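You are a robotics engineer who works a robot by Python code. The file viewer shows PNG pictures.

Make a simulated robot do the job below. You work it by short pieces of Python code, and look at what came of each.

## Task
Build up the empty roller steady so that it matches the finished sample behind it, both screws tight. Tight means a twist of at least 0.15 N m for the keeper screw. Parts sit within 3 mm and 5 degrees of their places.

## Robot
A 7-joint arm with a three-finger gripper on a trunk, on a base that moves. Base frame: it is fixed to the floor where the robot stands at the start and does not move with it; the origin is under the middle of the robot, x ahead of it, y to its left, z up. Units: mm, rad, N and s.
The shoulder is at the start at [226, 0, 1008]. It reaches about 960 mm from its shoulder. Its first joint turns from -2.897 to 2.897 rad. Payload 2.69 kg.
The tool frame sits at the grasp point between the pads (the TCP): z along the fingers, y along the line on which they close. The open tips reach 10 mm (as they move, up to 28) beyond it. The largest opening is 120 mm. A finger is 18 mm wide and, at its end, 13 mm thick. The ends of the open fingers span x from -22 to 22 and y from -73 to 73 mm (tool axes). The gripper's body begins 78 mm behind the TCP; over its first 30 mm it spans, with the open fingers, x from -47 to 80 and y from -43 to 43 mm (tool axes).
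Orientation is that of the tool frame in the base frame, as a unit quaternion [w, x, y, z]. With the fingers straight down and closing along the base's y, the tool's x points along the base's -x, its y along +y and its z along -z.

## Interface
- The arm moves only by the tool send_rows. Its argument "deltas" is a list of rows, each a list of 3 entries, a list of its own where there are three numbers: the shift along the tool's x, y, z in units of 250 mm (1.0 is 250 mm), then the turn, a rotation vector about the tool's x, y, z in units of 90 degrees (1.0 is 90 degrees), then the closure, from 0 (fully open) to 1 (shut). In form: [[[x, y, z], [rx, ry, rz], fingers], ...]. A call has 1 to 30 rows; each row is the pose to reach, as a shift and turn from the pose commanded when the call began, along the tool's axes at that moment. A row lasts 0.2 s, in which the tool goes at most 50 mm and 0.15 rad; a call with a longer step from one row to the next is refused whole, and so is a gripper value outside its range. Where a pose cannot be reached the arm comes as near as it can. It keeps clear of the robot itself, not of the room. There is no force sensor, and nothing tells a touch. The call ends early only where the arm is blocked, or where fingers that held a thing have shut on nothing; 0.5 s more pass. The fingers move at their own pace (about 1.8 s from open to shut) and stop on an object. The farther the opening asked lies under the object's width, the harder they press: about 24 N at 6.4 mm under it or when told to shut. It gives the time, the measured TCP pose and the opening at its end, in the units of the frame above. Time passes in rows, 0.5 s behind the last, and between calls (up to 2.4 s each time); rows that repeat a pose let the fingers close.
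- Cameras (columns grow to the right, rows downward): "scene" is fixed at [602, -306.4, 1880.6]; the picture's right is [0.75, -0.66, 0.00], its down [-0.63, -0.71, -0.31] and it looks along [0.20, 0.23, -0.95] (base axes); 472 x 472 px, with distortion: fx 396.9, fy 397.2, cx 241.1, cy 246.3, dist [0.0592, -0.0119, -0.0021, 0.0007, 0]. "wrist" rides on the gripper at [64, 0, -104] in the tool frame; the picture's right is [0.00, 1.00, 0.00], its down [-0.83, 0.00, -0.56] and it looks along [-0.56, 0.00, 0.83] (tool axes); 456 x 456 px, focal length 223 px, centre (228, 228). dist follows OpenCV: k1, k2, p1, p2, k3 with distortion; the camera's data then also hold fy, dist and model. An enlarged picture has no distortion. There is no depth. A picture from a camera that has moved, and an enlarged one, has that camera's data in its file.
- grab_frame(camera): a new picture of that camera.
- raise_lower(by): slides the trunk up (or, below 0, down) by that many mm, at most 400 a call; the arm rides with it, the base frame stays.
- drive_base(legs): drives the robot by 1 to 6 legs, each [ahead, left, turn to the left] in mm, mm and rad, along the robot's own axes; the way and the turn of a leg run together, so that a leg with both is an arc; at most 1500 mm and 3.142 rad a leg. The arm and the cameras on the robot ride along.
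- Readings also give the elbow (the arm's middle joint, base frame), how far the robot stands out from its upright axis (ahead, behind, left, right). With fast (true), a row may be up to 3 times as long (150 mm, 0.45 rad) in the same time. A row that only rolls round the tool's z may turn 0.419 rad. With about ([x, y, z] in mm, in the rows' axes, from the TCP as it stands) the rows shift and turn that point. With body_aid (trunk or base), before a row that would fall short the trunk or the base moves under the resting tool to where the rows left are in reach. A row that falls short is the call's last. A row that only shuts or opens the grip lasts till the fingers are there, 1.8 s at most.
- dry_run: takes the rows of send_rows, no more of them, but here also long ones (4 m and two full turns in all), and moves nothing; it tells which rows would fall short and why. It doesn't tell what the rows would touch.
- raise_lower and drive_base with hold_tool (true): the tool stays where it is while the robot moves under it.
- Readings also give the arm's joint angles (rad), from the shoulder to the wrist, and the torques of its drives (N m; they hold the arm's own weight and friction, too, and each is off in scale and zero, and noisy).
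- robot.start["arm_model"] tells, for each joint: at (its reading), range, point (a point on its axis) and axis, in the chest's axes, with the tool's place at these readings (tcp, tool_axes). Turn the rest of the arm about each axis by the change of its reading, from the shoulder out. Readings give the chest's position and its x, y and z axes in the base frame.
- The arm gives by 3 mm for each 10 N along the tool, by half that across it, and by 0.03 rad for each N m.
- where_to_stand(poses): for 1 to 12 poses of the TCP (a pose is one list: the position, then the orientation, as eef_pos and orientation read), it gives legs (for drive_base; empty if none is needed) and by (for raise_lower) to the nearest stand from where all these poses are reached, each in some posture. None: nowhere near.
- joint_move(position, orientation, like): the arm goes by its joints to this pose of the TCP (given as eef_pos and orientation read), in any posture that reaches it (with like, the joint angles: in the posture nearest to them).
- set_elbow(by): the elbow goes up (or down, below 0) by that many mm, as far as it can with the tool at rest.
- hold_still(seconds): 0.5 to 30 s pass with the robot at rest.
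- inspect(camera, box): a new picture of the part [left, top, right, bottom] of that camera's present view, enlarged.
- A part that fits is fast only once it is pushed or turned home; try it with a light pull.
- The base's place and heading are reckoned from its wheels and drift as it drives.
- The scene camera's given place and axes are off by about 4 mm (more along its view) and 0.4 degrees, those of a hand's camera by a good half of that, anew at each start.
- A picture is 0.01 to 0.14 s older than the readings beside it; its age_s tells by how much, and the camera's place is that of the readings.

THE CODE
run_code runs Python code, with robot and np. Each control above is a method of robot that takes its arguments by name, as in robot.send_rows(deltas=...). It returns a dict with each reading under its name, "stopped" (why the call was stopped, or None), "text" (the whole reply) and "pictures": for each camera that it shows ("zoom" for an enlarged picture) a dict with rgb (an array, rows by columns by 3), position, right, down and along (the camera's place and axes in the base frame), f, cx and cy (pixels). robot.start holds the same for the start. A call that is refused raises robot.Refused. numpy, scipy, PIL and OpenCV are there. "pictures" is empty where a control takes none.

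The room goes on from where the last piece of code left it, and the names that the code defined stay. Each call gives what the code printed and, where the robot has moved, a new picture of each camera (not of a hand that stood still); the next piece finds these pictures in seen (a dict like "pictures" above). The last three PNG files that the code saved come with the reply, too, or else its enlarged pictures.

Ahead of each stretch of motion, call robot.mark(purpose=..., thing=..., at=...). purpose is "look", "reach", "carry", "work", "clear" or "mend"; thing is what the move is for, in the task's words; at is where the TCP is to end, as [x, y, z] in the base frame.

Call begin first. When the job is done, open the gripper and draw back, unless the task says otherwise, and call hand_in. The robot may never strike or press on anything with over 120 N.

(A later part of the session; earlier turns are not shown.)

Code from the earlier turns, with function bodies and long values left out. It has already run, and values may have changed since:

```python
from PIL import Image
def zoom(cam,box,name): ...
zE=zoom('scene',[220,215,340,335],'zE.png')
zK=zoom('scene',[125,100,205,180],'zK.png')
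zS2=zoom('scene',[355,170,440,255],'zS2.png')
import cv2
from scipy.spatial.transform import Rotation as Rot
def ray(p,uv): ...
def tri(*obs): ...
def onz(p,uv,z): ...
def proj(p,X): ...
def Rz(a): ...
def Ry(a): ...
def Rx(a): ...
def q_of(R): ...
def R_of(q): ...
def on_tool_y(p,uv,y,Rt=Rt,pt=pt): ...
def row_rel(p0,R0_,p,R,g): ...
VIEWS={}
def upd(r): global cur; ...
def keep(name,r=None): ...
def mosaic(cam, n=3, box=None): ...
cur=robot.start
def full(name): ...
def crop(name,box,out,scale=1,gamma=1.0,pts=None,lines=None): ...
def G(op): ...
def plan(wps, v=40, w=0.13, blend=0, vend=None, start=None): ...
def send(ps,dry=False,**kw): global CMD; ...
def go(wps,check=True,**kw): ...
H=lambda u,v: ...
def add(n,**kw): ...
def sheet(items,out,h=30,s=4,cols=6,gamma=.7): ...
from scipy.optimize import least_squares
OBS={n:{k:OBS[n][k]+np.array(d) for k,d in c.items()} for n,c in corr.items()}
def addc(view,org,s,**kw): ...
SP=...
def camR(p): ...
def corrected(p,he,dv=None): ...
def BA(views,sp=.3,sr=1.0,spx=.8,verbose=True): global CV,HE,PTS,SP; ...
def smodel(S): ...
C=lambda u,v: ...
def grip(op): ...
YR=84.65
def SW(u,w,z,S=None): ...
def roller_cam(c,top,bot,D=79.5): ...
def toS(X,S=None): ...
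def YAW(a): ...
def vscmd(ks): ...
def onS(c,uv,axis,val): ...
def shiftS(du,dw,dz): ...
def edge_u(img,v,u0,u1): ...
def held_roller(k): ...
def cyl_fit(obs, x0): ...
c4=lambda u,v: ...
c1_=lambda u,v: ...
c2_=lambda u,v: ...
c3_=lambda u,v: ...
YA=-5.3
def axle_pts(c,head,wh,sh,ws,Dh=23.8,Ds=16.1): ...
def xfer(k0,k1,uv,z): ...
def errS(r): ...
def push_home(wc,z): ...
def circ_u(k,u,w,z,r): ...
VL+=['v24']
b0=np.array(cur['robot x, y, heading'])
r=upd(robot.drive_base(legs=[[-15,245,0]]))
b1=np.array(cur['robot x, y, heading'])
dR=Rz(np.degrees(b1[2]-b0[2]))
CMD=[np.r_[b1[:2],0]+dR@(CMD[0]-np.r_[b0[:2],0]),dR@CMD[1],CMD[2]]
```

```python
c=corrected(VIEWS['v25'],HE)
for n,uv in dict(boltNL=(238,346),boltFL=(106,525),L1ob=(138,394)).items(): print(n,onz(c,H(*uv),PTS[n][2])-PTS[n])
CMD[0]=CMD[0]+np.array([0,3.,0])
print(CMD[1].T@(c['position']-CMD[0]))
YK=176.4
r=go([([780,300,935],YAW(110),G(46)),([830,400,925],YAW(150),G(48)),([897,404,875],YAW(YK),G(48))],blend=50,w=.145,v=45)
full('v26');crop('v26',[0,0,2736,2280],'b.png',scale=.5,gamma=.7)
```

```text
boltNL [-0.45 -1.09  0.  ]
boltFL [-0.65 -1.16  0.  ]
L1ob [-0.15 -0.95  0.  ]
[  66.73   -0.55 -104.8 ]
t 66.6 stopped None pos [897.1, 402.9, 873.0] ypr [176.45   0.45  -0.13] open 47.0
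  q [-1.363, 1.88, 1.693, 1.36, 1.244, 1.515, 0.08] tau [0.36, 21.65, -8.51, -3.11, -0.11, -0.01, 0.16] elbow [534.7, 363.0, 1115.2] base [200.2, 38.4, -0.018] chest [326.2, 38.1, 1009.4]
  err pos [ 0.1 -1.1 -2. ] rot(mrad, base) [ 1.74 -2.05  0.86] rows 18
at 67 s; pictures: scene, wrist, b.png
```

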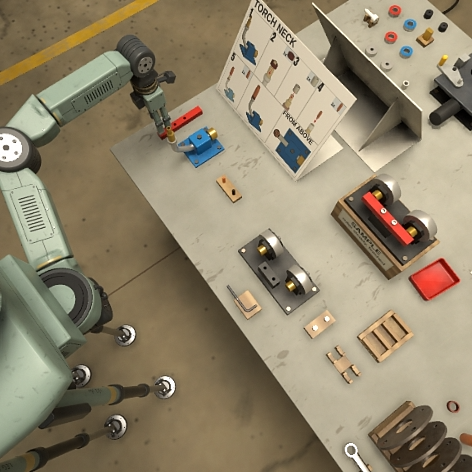

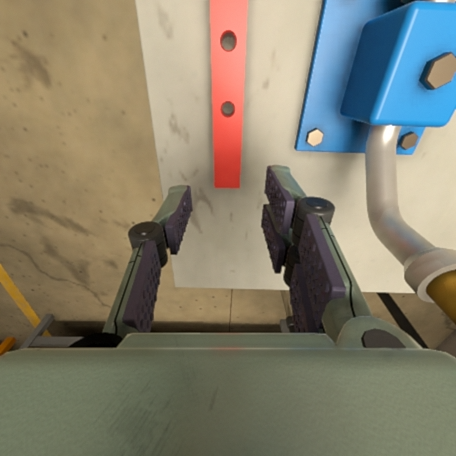

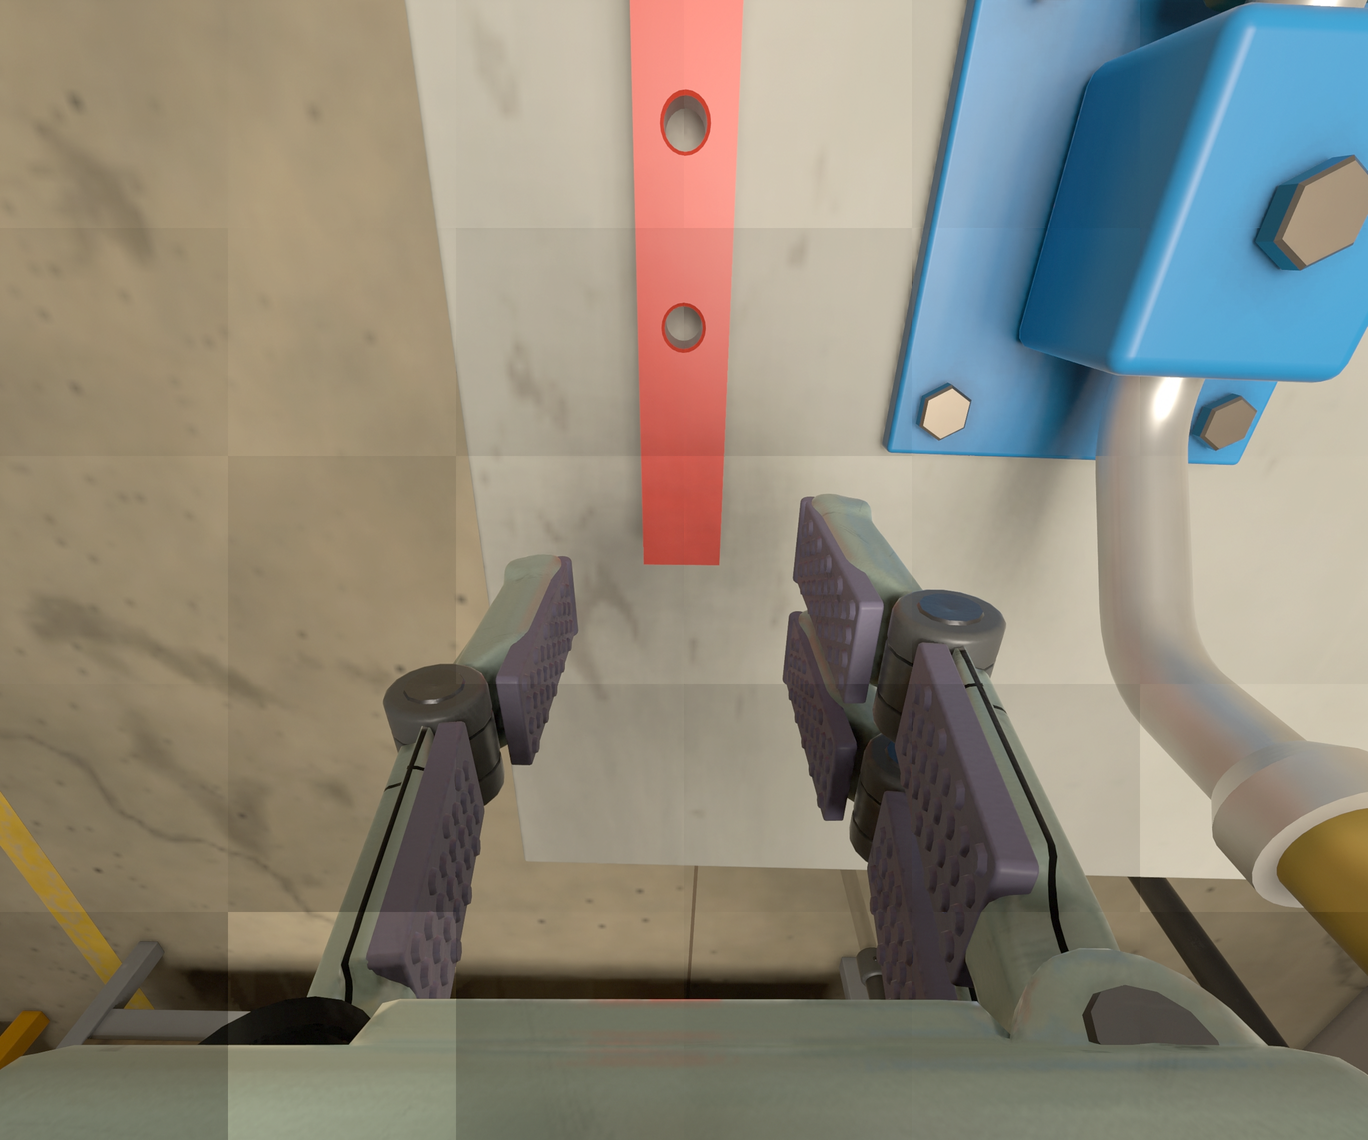

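```python
zK2=zoom('scene',[140,85,220,165],'a.png')
c=corrected(VIEWS['v26'],HE)
for z in (797,799,801):
    P=[onz(c,H(*uv),z) for uv in [(685.5,122.5),(684,327.5),(644,564),(719.5,565)]];print(z,P,np.linalg.norm(P[0]-P[1]),np.linalg.norm(P[2]-P[3]))
print('blue bolts',onz(c,H(946,412),795),onz(c,H(1229,423),795))
print(cur['text'])
```

```text
a.png (472, 472, 3) {'position': array([ 602. , -306.4, 1880.6]), 'right': array([ 0.75, -0.66,  0.  ]), 'down': array([-0.63, -0.71, -0.31]), 'along': array([ 0.2 ,  0.23, -0.95]), 'f': 2356.5, 'cx': 596.2, 'cy': 948.3, 'age_s': 0.081}
797 [array([983.54, 396.76, 797.  ]), array([945.71, 399.31, 797.  ]), array([885.71, 414.48, 797.  ]), array([884.13, 392.64, 797.  ])] 37.91194608669308 21.899513632066654
799 [array([983.31, 396.77, 799.  ]), array([945.9 , 399.29, 799.  ]), array([886.56, 414.3 , 799.  ]), array([884.99, 392.69, 799.  ])] 37.49313248180072 21.657589510612656
801 [array([983.08, 396.78, 801.  ]), array([946.09, 399.28, 801.  ]), array([887.41, 414.11, 801.  ]), array([885.86, 392.75, 801.  ])] 37.07431887690837 21.41566538915859
blue bolts [922.23 332.94 795.  ] [915.19 259.08 795.  ]
time: 66.6
eef_pos: [897.1, 402.9, 873.0]
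orientation: [-0.001, 1.0, -0.031, 0.004]
opening: 47.0
joint angles: [-1.363, 1.88, 1.693, 1.36, 1.244, 1.515, 0.08]
joint torques: [0.36, 21.65, -8.51, -3.11, -0.11, -0.01, 0.16]
elbow: [534.7, 363.0, 1115.2]
joints allow a turn about the tool's z of: [2.967, -2.269]
trunk travel left (down, up): [-586.0, 27.0]
robot x, y, heading: [200.2, 38.4, -0.018]
stands out: [778.0, 306.0, 426.0, 306.0]
chest position: [326.2, 38.1, 1009.4]
chest axes: [[0.9999, -0.0153, 0.0], [0.0153, 0.9999, 0.0], [0.0, 0.0, 1.0]]
at 67 s; pictures: a.png
```

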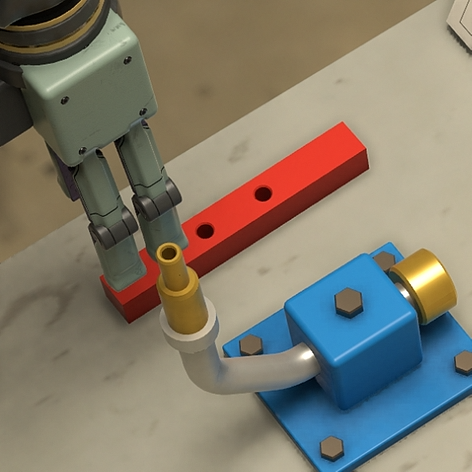

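```python
off=CMD[1].T@(c['position']-CMD[0]);print(off,1000*CMD[1].T@c['right'],1000*CMD[1].T@c['along'])
YK=176.05
pK=np.array([964.3,398.3,814.5])
robot.mark(purpose='reach',thing='keeper',at=list(map(float,pK)))
r=go([(pK+[0,0,35],YAW(YK),G(46),35),(pK,YAW(YK),G(44),16)],blend=18)
full('v27');crop('v27',[0,0,2736,2280],'b.png',scale=.5,gamma=.7)
```

```text
[  66.7     1.96 -102.65] [  3.69 999.99   2.08] [-556.37    0.33  830.94]
t 68.3 stopped None pos [965.0, 397.3, 813.7] ypr [175.76   0.56  -0.25] open 43.9
  q [-1.155, 1.765, 1.772, 1.117, 1.309, 1.471, 0.127] tau [0.48, 24.55, -7.89, -2.31, -0.14, -0.1, 0.16] elbow [606.2, 343.7, 1072.7] base [200.2, 38.4, -0.018] chest [326.2, 38.2, 1009.4]
  err pos [ 0.7 -1.  -0.8] rot(mrad, base) [ 3.67 -4.14 -5.09] rows 6
at 68 s; pictures: scene, wrist, b.png
```

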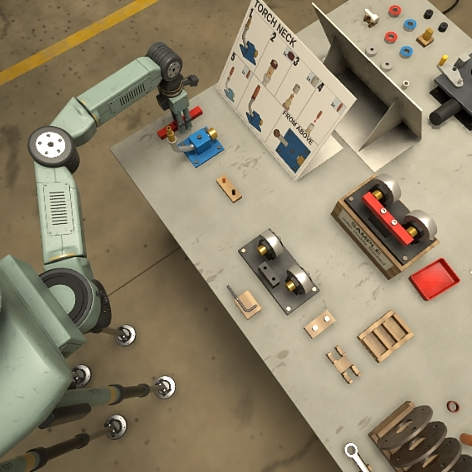

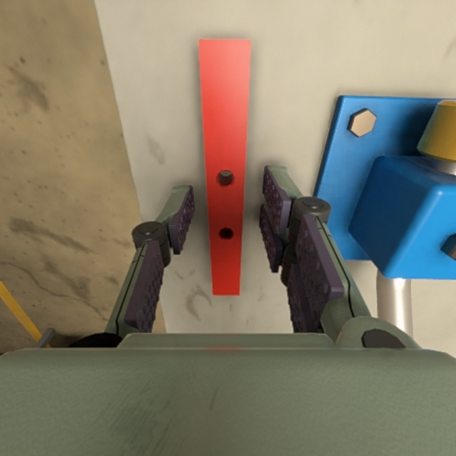

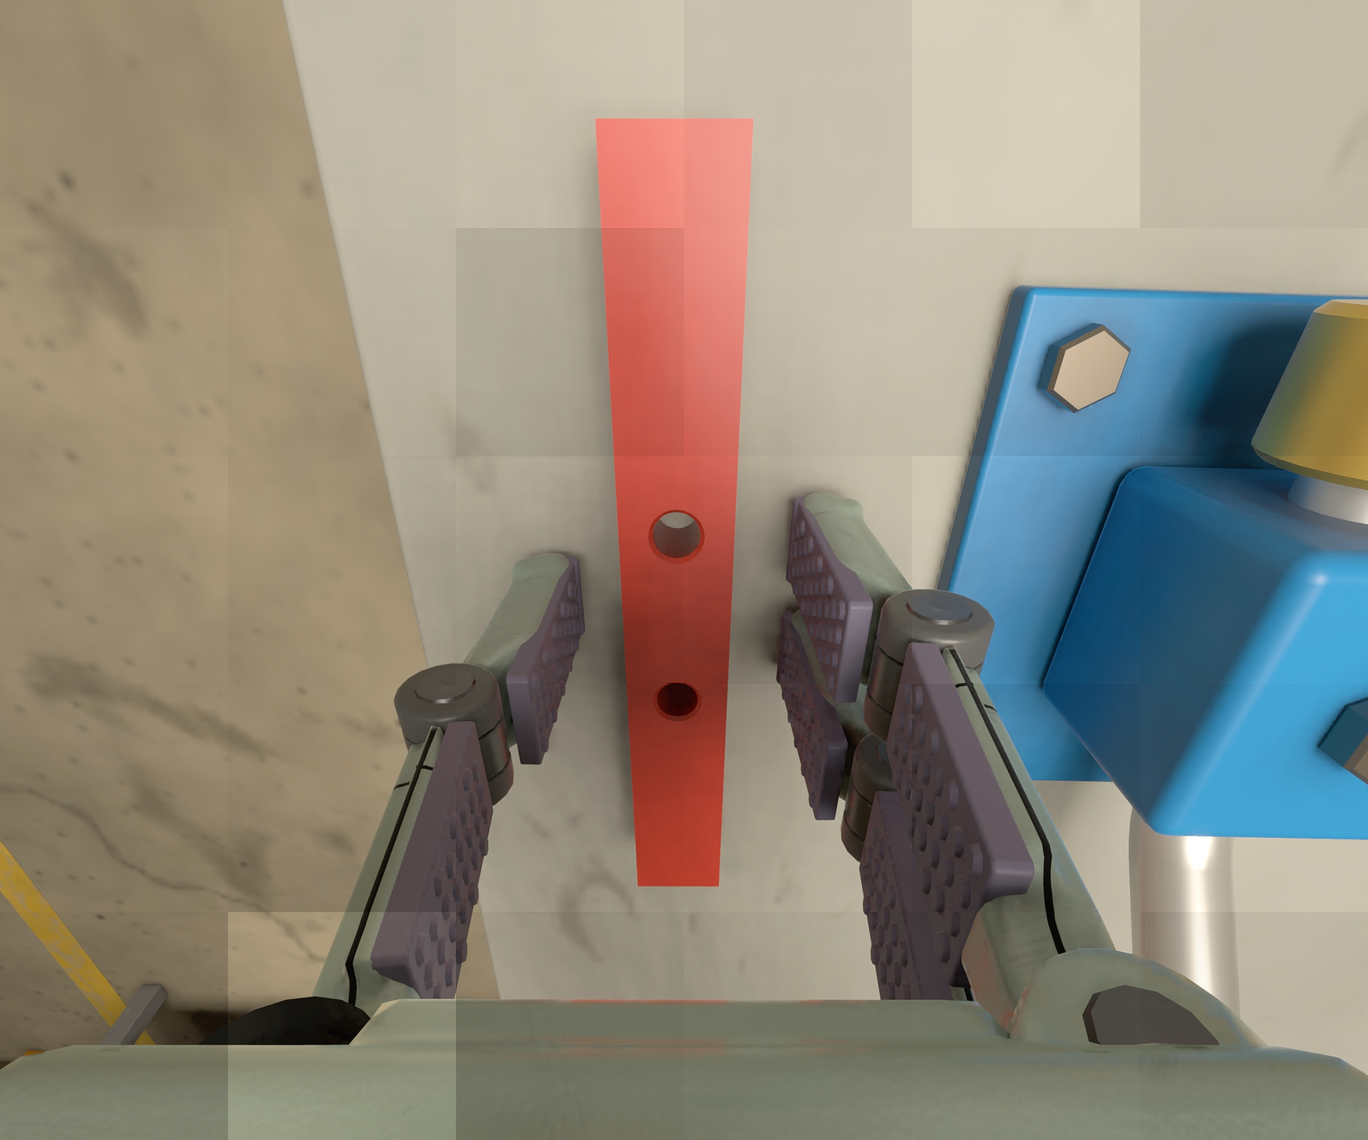

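```python
r=grip(8)
full('v28');crop('v28',[1000,150,1750,1850],'b.png',scale=.8,gamma=.7)
```

```text
t 69.4 stopped None pos [965.1, 397.5, 813.7] ypr [175.76   0.56  -0.25] open 22.2
  q [-1.155, 1.766, 1.772, 1.117, 1.311, 1.471, 0.126] tau [0.41, 24.44, -7.9, -2.02, -0.39, -0.11, 0.2] elbow [606.2, 343.7, 1072.7] base [200.2, 38.5, -0.018] chest [326.2, 38.2, 1009.4]
  err pos [ 0.8 -0.8 -0.8] rot(mrad, base) [ 3.67 -4.14 -5.09] rows 1
at 69 s; pictures: scene, wrist, b.png
```

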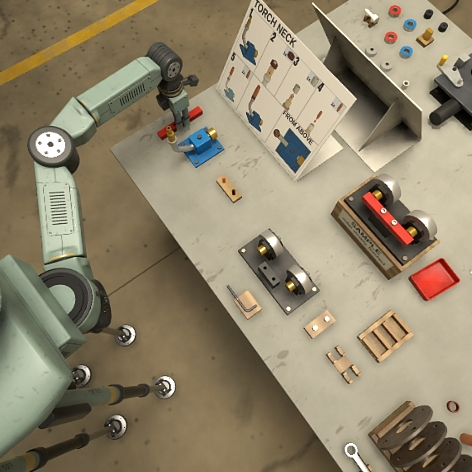

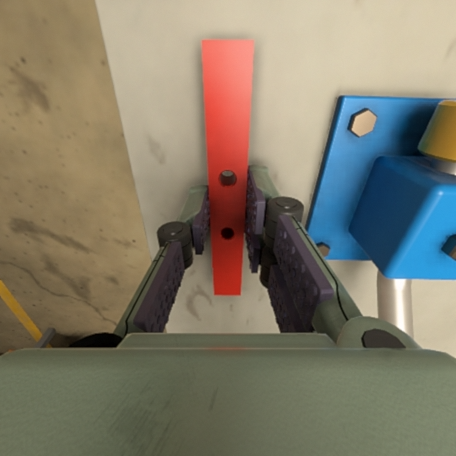

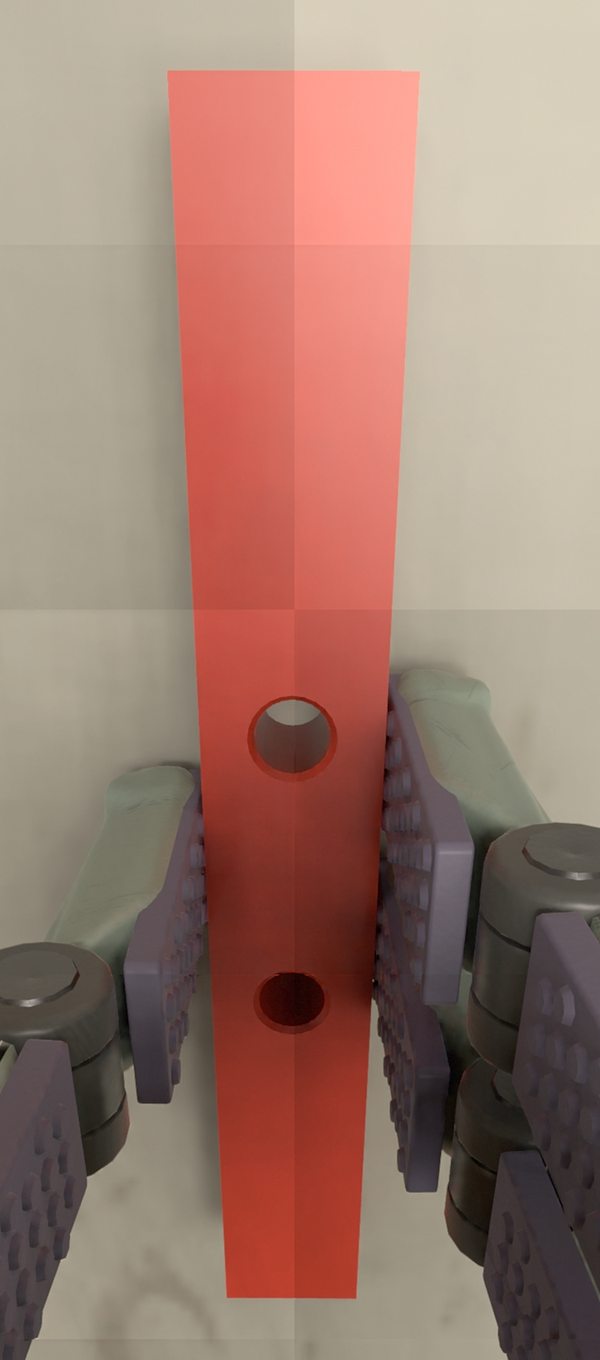

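```python
D2=np.array([-.45,-1.1,0])
pH=SW(-1,0,897)+D2
robot.mark(purpose='carry',thing='keeper',at=list(map(float,SW(0,0,868)+D2)))
r=go([(CMD[0]+[0,0,45],YAW(YK),G(8),22),([765,395,925],YAW(165),G(8)),([755,200,930],YAW(132),G(8)),([822,-150,925],YAW(YR),G(8)),(pH,YAW(YR),G(8),15)],blend=45,w=.14,v=45)
full('v29');crop('v29',[0,0,2736,2280],'b.png',scale=.5,gamma=.6);crop('v29',[600,300,1700,1400],'a.png',scale=1.25,gamma=.55)
```

```text
t 74.3 stopped None pos [829.2, -162.9, 895.4] ypr [84.89 -0.01 -0.32] open 22.2
  q [-0.576, 1.897, 1.468, 1.948, 1.236, 1.539, 0.264] tau [-0.24, 17.46, -10.56, -3.28, -0.08, -0.13, 0.13] elbow [734.1, 185.9, 1128.7] base [200.2, 38.5, -0.018] chest [327.6, 36.1, 1010.8]
  err pos [ 0.05 -3.16 -1.6 ] rot(mrad, base) [-0.28  0.35  4.26] rows 23
at 74 s; pictures: scene, wrist, b.png, a.png
```

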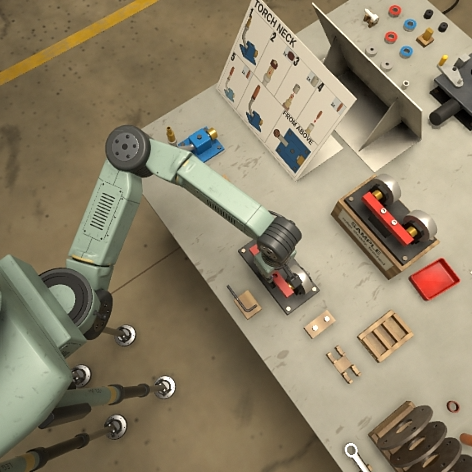

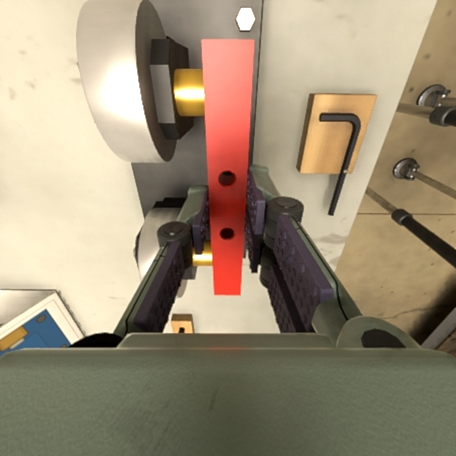

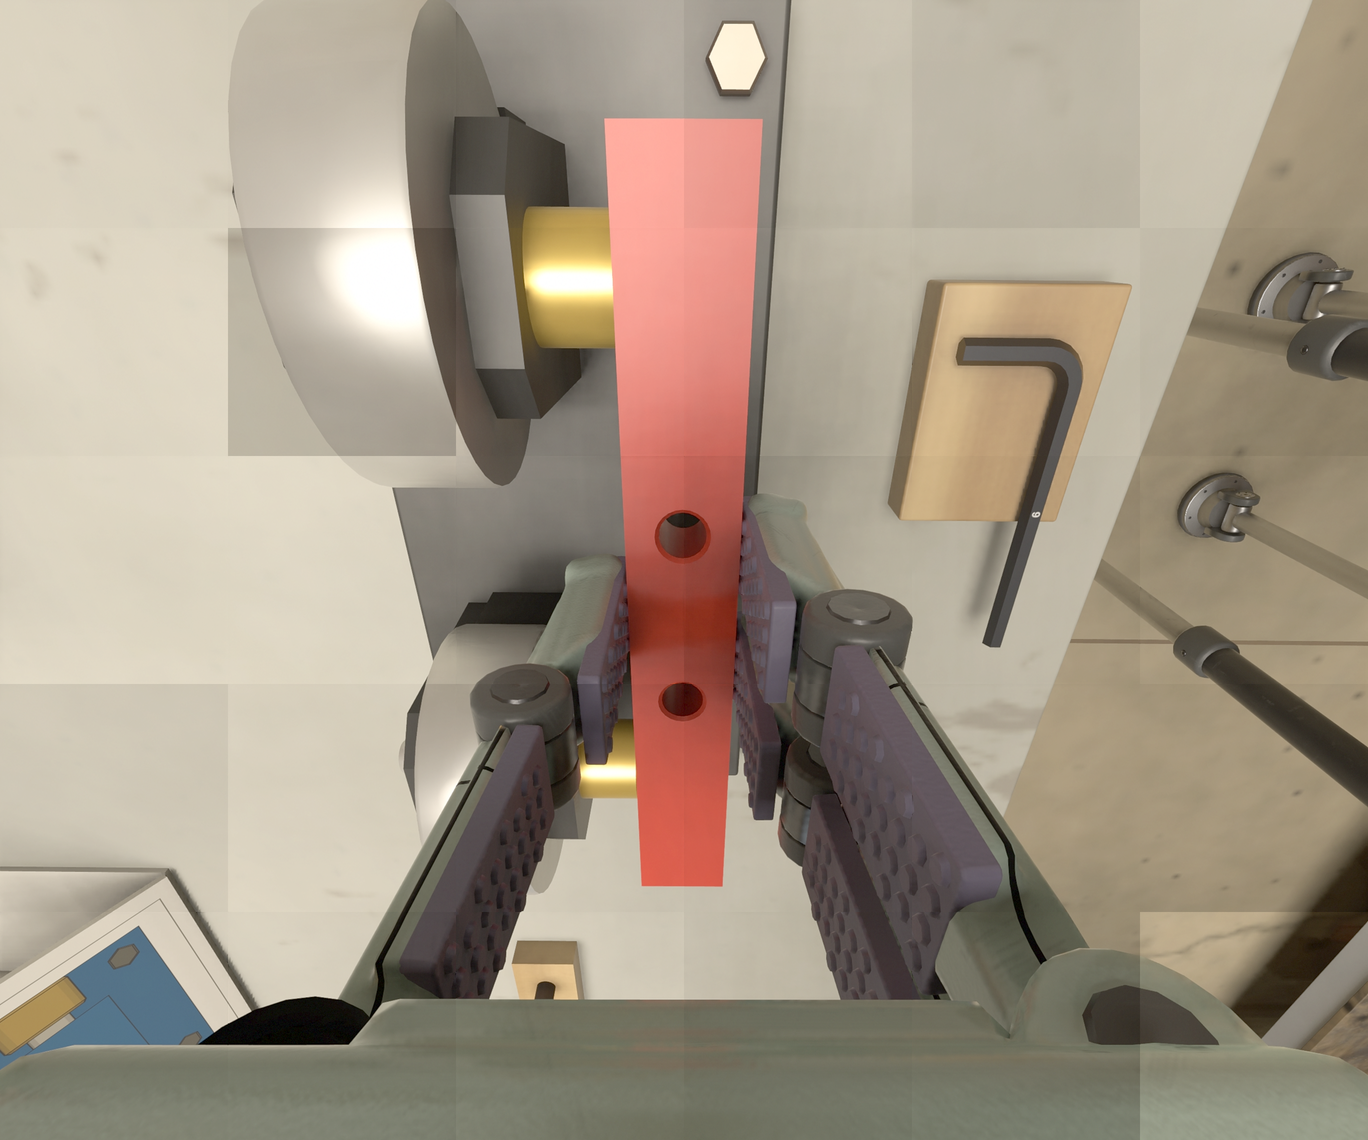

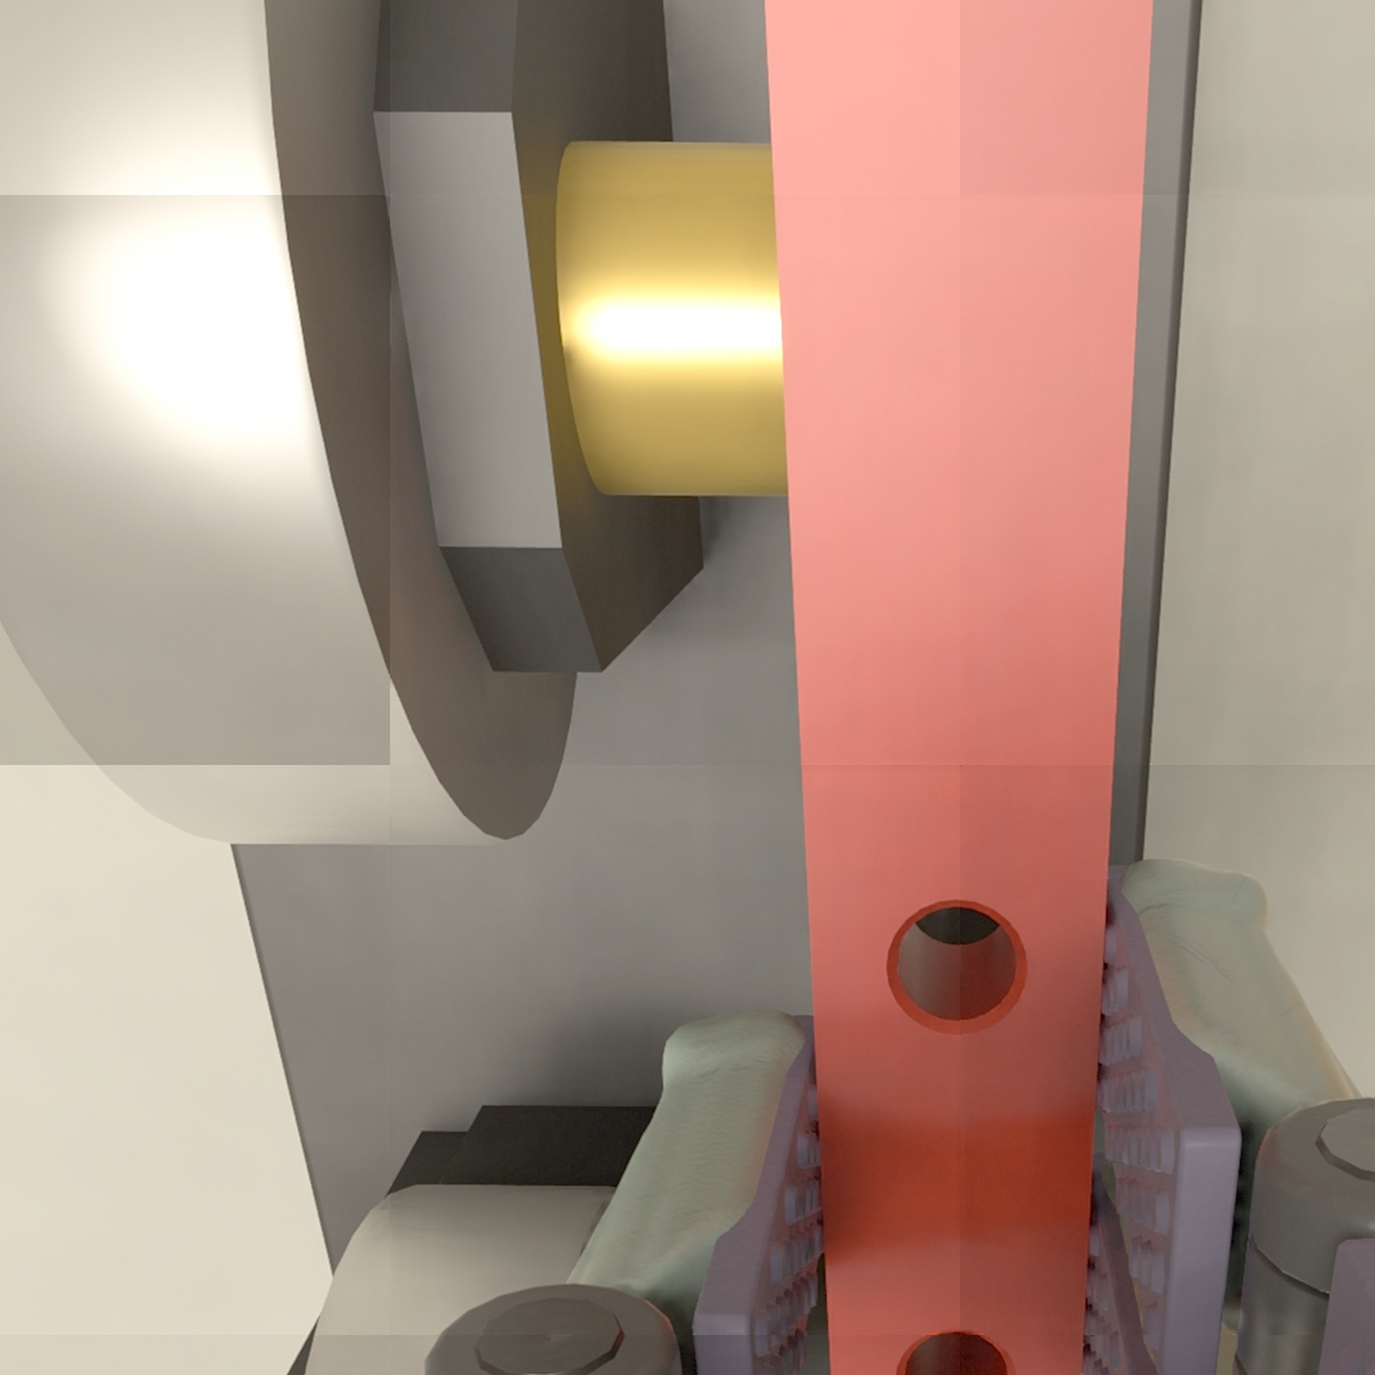

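```python
def pnp(k,sp=4,sr=6):
    ns=[n for n in OBS if k in OBS[n] and n in PTS]
    def res(x):
        c=corrected(VIEWS[k],HE,x)
        return np.concatenate([proj(c,PTS[n])-OBS[n][k] for n in ns]+[x[:3]/sp,x[3:]/sr])
    s=least_squares(res,np.zeros(6),loss='soft_l1',f_scale=2)
    CV[k]=corrected(VIEWS[k],HE,s.x);rr=s.fun[:2*len(ns)].reshape(-1,2)
    print(k,'pnp rms',rr.std().round(2),'dv',s.x,'worst',[(ns[i],rr[i].round(1)) for i in np.argsort(-np.linalg.norm(rr,axis=1))[:3]])
    v=CV[k];print('   cam vs cmd',v['cmd'][1].T@(v['position']-v['cmd'][0]),1000*v['cmd'][1].T@v['right'],1000*v['cmd'][1].T@v['along'])
addc('v29',(600,300),1.25,R2ot=(373,112),R1ot=(512,113),R2it=(439,547),R1it=(561,548),R2is=(494,671),R1is=(601,672),R1ib=(704,568),L4ib=(421,1131))
add('R2os',v29=(455,116.5));add('R1os',v29=(509,117.5));add('R1ob',v29=(565,145));add('boltNR',v29=(737,58));add('keydot',v29=(1036,515));add('L1os',v29=(586,839));add('kbFR',v29=(943,281));add('kbFL',v29=(900,520));add('L4is',v29=(408,712))
pnp('v29')
def bar_fit(k,uvs):
    c=CV[k]
    def model(x):
        L,W=x[6:8];s=SP['s']
        M=np.array([[W,-L,0],[-W,-L,0],[W,L,0],[-W,L,0],[0,-s,0],[0,s,0]])
        return np.array([SW(*p) for p in Rot.from_rotvec(x[3:6]/1000).apply(M)+x[:3]])
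    s=least_squares(lambda x:(proj(c,model(x))-uvs).ravel(),[0,0,880,0,0,0,79.5,11])
    print('bar centre',s.x[:3],'rot mrad',s.x[3:6],'half L,W',s.x[6:],'rms',s.fun.std().round(2));return s.x
BUV=np.array([(168,71),(419.5,71.5),(227,1298),(356.5,1298.5),(292.5,741),(291.8,1001.5)])/.8+[1000,150]
bx=bar_fit('v29',BUV);print(toS(CMD[0]),SP['zb'])
```

```text
v29 pnp rms 1.22 dv [ 0.01  1.   -0.21  1.24 -0.64  0.26] worst [('kbFR', array([2.7, 4.8])), ('kbFL', array([-2.3, -0.4])), ('L4is', array([-0.6,  1.7]))]
   cam vs cmd [  68.22   -1.49 -104.79] [  6.71 999.98   1.27] [-555.17    2.67  831.73]
bar centre [  0.22  -2.53 879.97] rot mrad [ 7.21 -3.45  3.86] half L,W [80.59 11.05] rms 0.15
[ -1.35  -1.14 897.  ] 836.4117875141135
at 74 s; pictures: none, as the robot has not moved
```

```python
def rotS(v): return Rot.from_rotvec(Rz(SP['yaw'])@np.array(v,float)/1000).as_matrix()
R1=rotS([-5,2,-3.9])@CMD[1]
r=go([(shiftS(-.7,2.5,-2),R1,G(8),2.5),(shiftS(-.5,2.5,-25),R1,G(8),8)]);print(errS(r))
full('v30');crop('v30',[0,0,2736,2280],'b.png',scale=.5,gamma=.6);crop('v30',[500,50,1700,1250],'a.png',scale=1.15,gamma=.55)
```

```text
t 75.9 stopped None pos [828.7, -158.4, 870.6] ypr [84.32  0.14 -0.49] open 22.2
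  q [-0.586, 1.868, 1.508, 1.977, 1.279, 1.506, 0.264] tau [-0.21, 16.99, -10.39, -3.11, -0.07, -0.12, 0.2] elbow [733.9, 192.8, 1116.3] base [200.2, 38.4, -0.018] chest [327.6, 36.2, 1010.8]
  err pos [-0.18 -1.19 -1.4 ] rot(mrad, base) [ 1.58 -4.81 -1.79] rows 6
[-0.07 -1.21 -1.4 ]
at 76 s; pictures: scene, wrist, b.png, a.png
```

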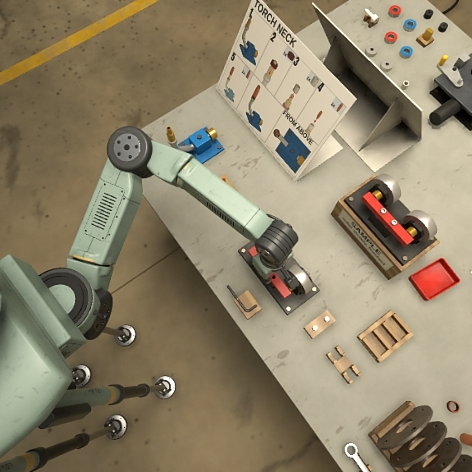

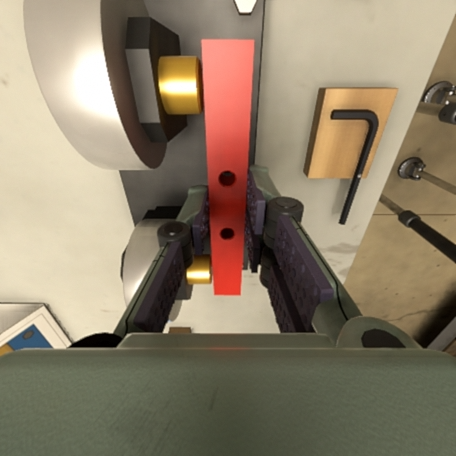

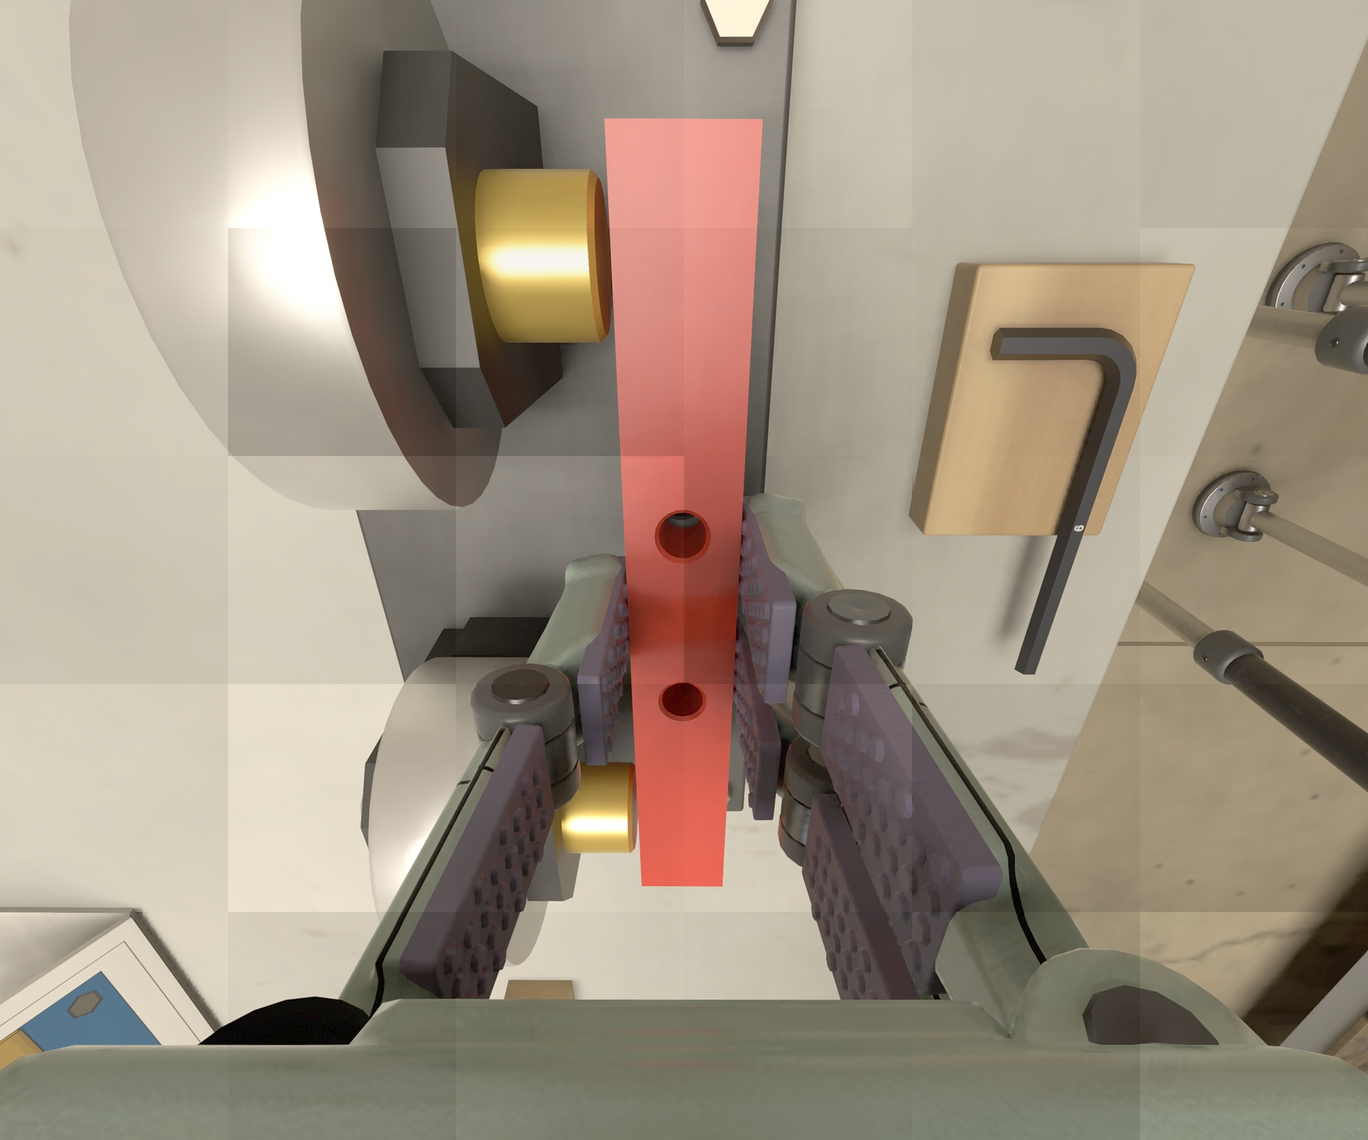

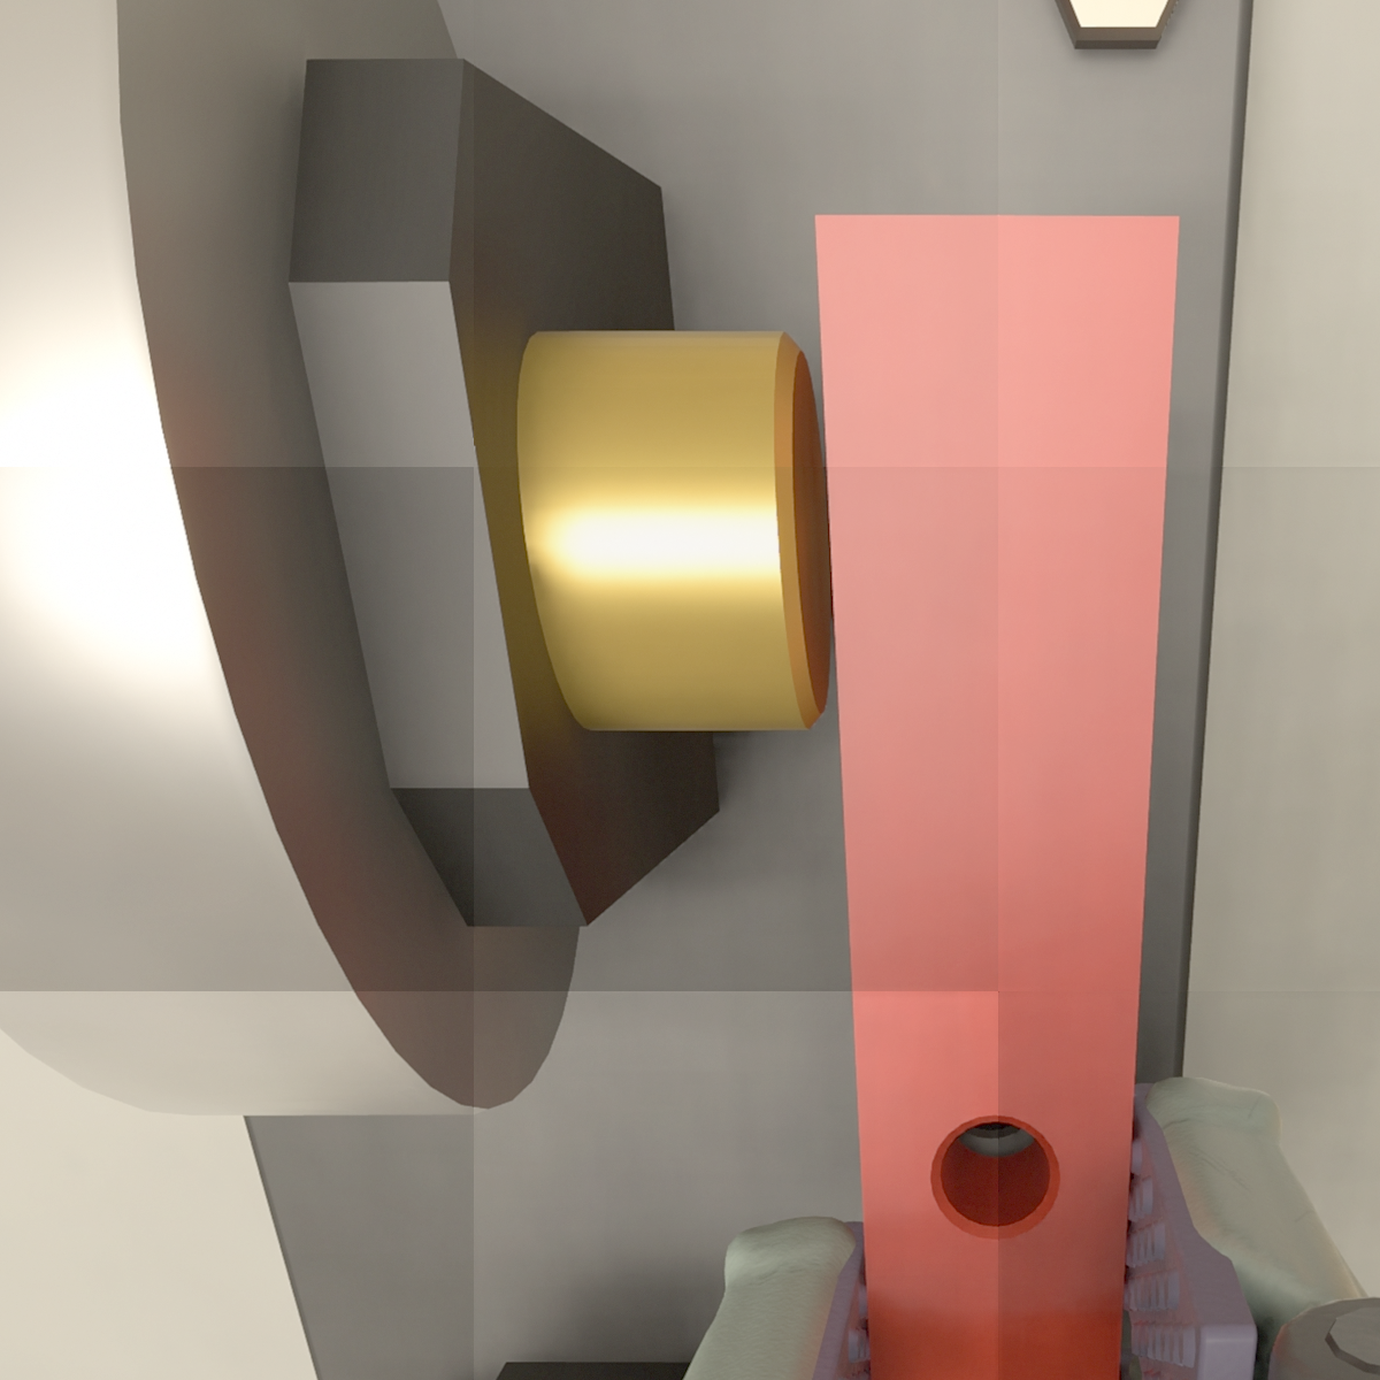

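```python
addc('v30',(500,50),1.15,R2os=(307,60),R1os=(464,59),R2ot=(289,282),R1ot=(448,281),R2it=(391,788),R1it=(529,788),R2is=(468,926),R1is=(587,926),R1ib=(720,809),R1ob=(661,188))
add('L4ib',v30=(442,629));add('keydot',v30=(1079,528));add('L1os',v30=(572,900.5));add('L4is',v30=(366,765))
pnp('v30');bx=bar_fit('v30',BUV)
def circ_z(k,u,w,z,r): 
    return proj(CV[k],[SW(u+r*np.cos(a),w+r*np.sin(a),z) for a in np.linspace(0,2*np.pi,60)]).tolist()
crop('v30',[1290,1000,1440,1150],'a.png',scale=7,gamma=.5,lines=[circ_z('v30',0,-SP['s'],SP['zb'],4.7)[30:],circ_z('v30',0,-SP['s'],SP['zb'],4.7)[:15],circ_z('v30',bx[0],bx[1]-SP['s'],bx[2]-16,4.4)[:15]])
```

```text
v30 pnp rms 1.28 dv [ 0.01 -0.84 -0.82  1.36  2.05 -0.06] worst [('L1os', array([ 2. , -4.6])), ('L4ib', array([2.2, 1.5])), ('L4is', array([-2.1, -0.8]))]
   cam vs cmd [  66.97   -1.05 -104.15] [   2.47 1000.      1.73] [-558.82   -0.06  829.29]
bar centre [ -0.41   1.65 854.62] rot mrad [ 6.6  -1.94 -4.26] half L,W [80.59 11.05] rms 0.15
at 76 s; pictures: a.png
```

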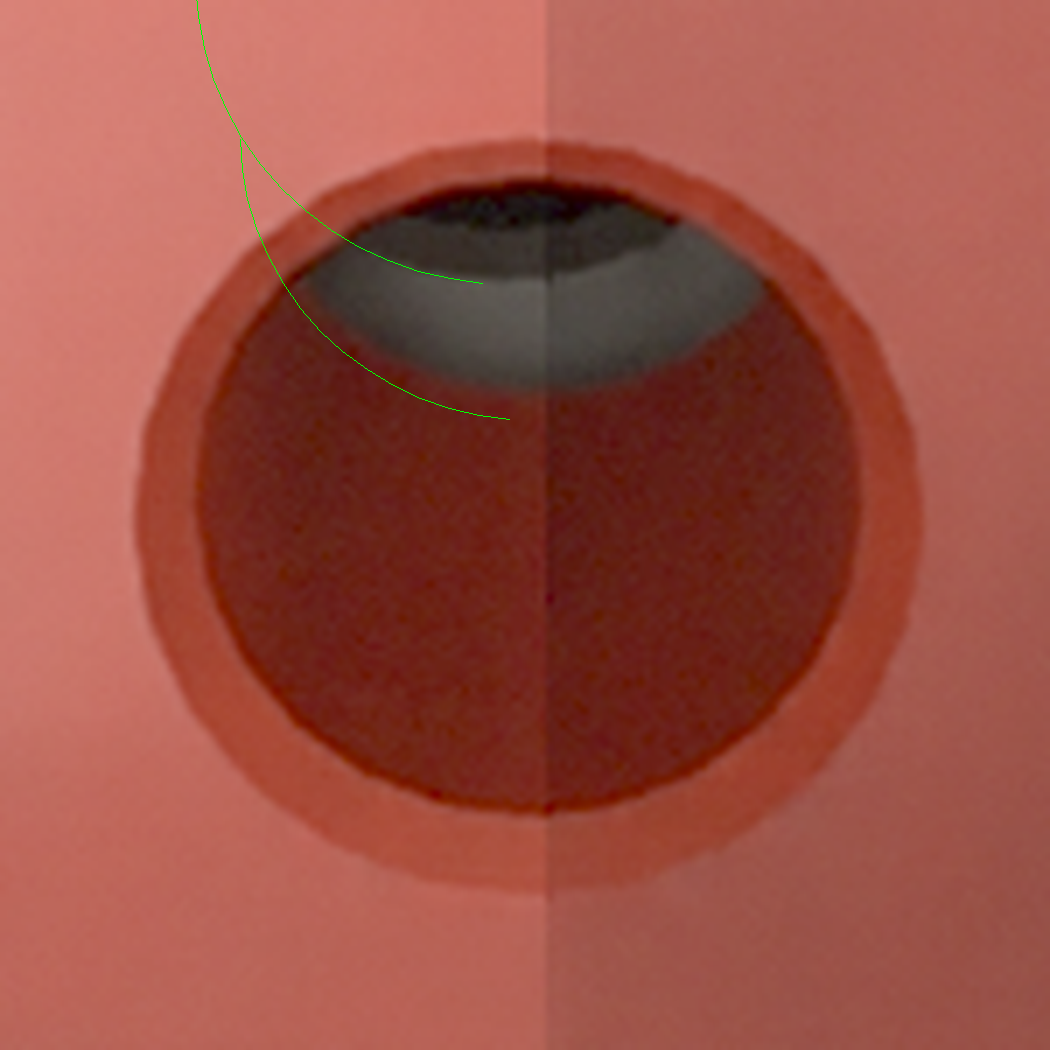

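```python
R1=rotS([0,0,3])@CMD[1]
r=send([(shiftS(.25,-1.6,0),R1,G(8))]);print(errS(r))
def track(k0,k1,names=None,h=22,srch=45):
    g=lambda im:cv2.GaussianBlur(np.log(cv2.cvtColor(im,cv2.COLOR_RGB2GRAY).astype(np.float32)+12),(0,0),1)
    a,b=g(VIEWS[k0]['rgb']),g(VIEWS[k1]['rgb'])
    for n in (names or [n for n in OBS if k0 in OBS[n]]):
        uv=OBS[n][k0];u,v=np.round(uv).astype(int)
        if min(u,v)<h: continue
        T=a[v-h:v+h,u-h:u+h];v0,u0=max(v-h-srch,0),max(u-h-srch,0)
        m=cv2.matchTemplate(b[v0:v+h+srch,u0:u+h+srch],T,cv2.TM_CCOEFF_NORMED)
        j,i=np.unravel_index(m.argmax(),m.shape)
        if m[j,i]<.9 or not(0<j<m.shape[0]-1 and 0<i<m.shape[1]-1): print('lost',n,m[j,i]);continue
        sub=lambda a,b,c:.5*(a-c)/(a-2*b+c)
        OBS[n][k1]=uv+[u0+i+sub(*m[j,i-1:i+2])+h-u,v0+j+sub(*m[j-1:j+2,i])+h-v]
full('v31');track('v30','v31');pnp('v31');bx=bar_fit('v31',BUV)
crop('v31',[1290,1000,1440,1150],'a.png',scale=7,gamma=.5)
```

```text
t 76.4 stopped None pos [828.5, -160.5, 869.9] ypr [84.32  0.14 -0.49] open 22.2
  q [-0.583, 1.869, 1.508, 1.977, 1.279, 1.506, 0.262] tau [0.61, 17.56, -10.56, -3.04, -0.18, -0.05, 0.14] elbow [734.4, 191.7, 1118.7] base [200.2, 38.4, -0.018] chest [327.6, 36.1, 1010.9]
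  err pos [-0.48 -1.68 -2.1 ] rot(mrad, base) [ 1.58 -4.81 -4.79] rows 1
[-0.32 -1.72 -2.1 ]
v31 pnp rms 1.39 dv [-0.93  0.66  0.99  1.71  1.62 -0.48] worst [('L1os', array([ 2.1, -4.8])), ('L4ib', array([2.4, 1.3])), ('L4is', array([-2.2, -0.3]))]
   cam vs cmd [  66.15   -0.32 -104.29] [  -0.22 1000.      1.88] [-558.86   -1.68  829.26]
bar centre [ -0.69   0.89 854.75] rot mrad [ 6.67 -2.09 -3.95] half L,W [80.59 11.05] rms 0.15
at 76 s; pictures: scene, wrist, a.png
```

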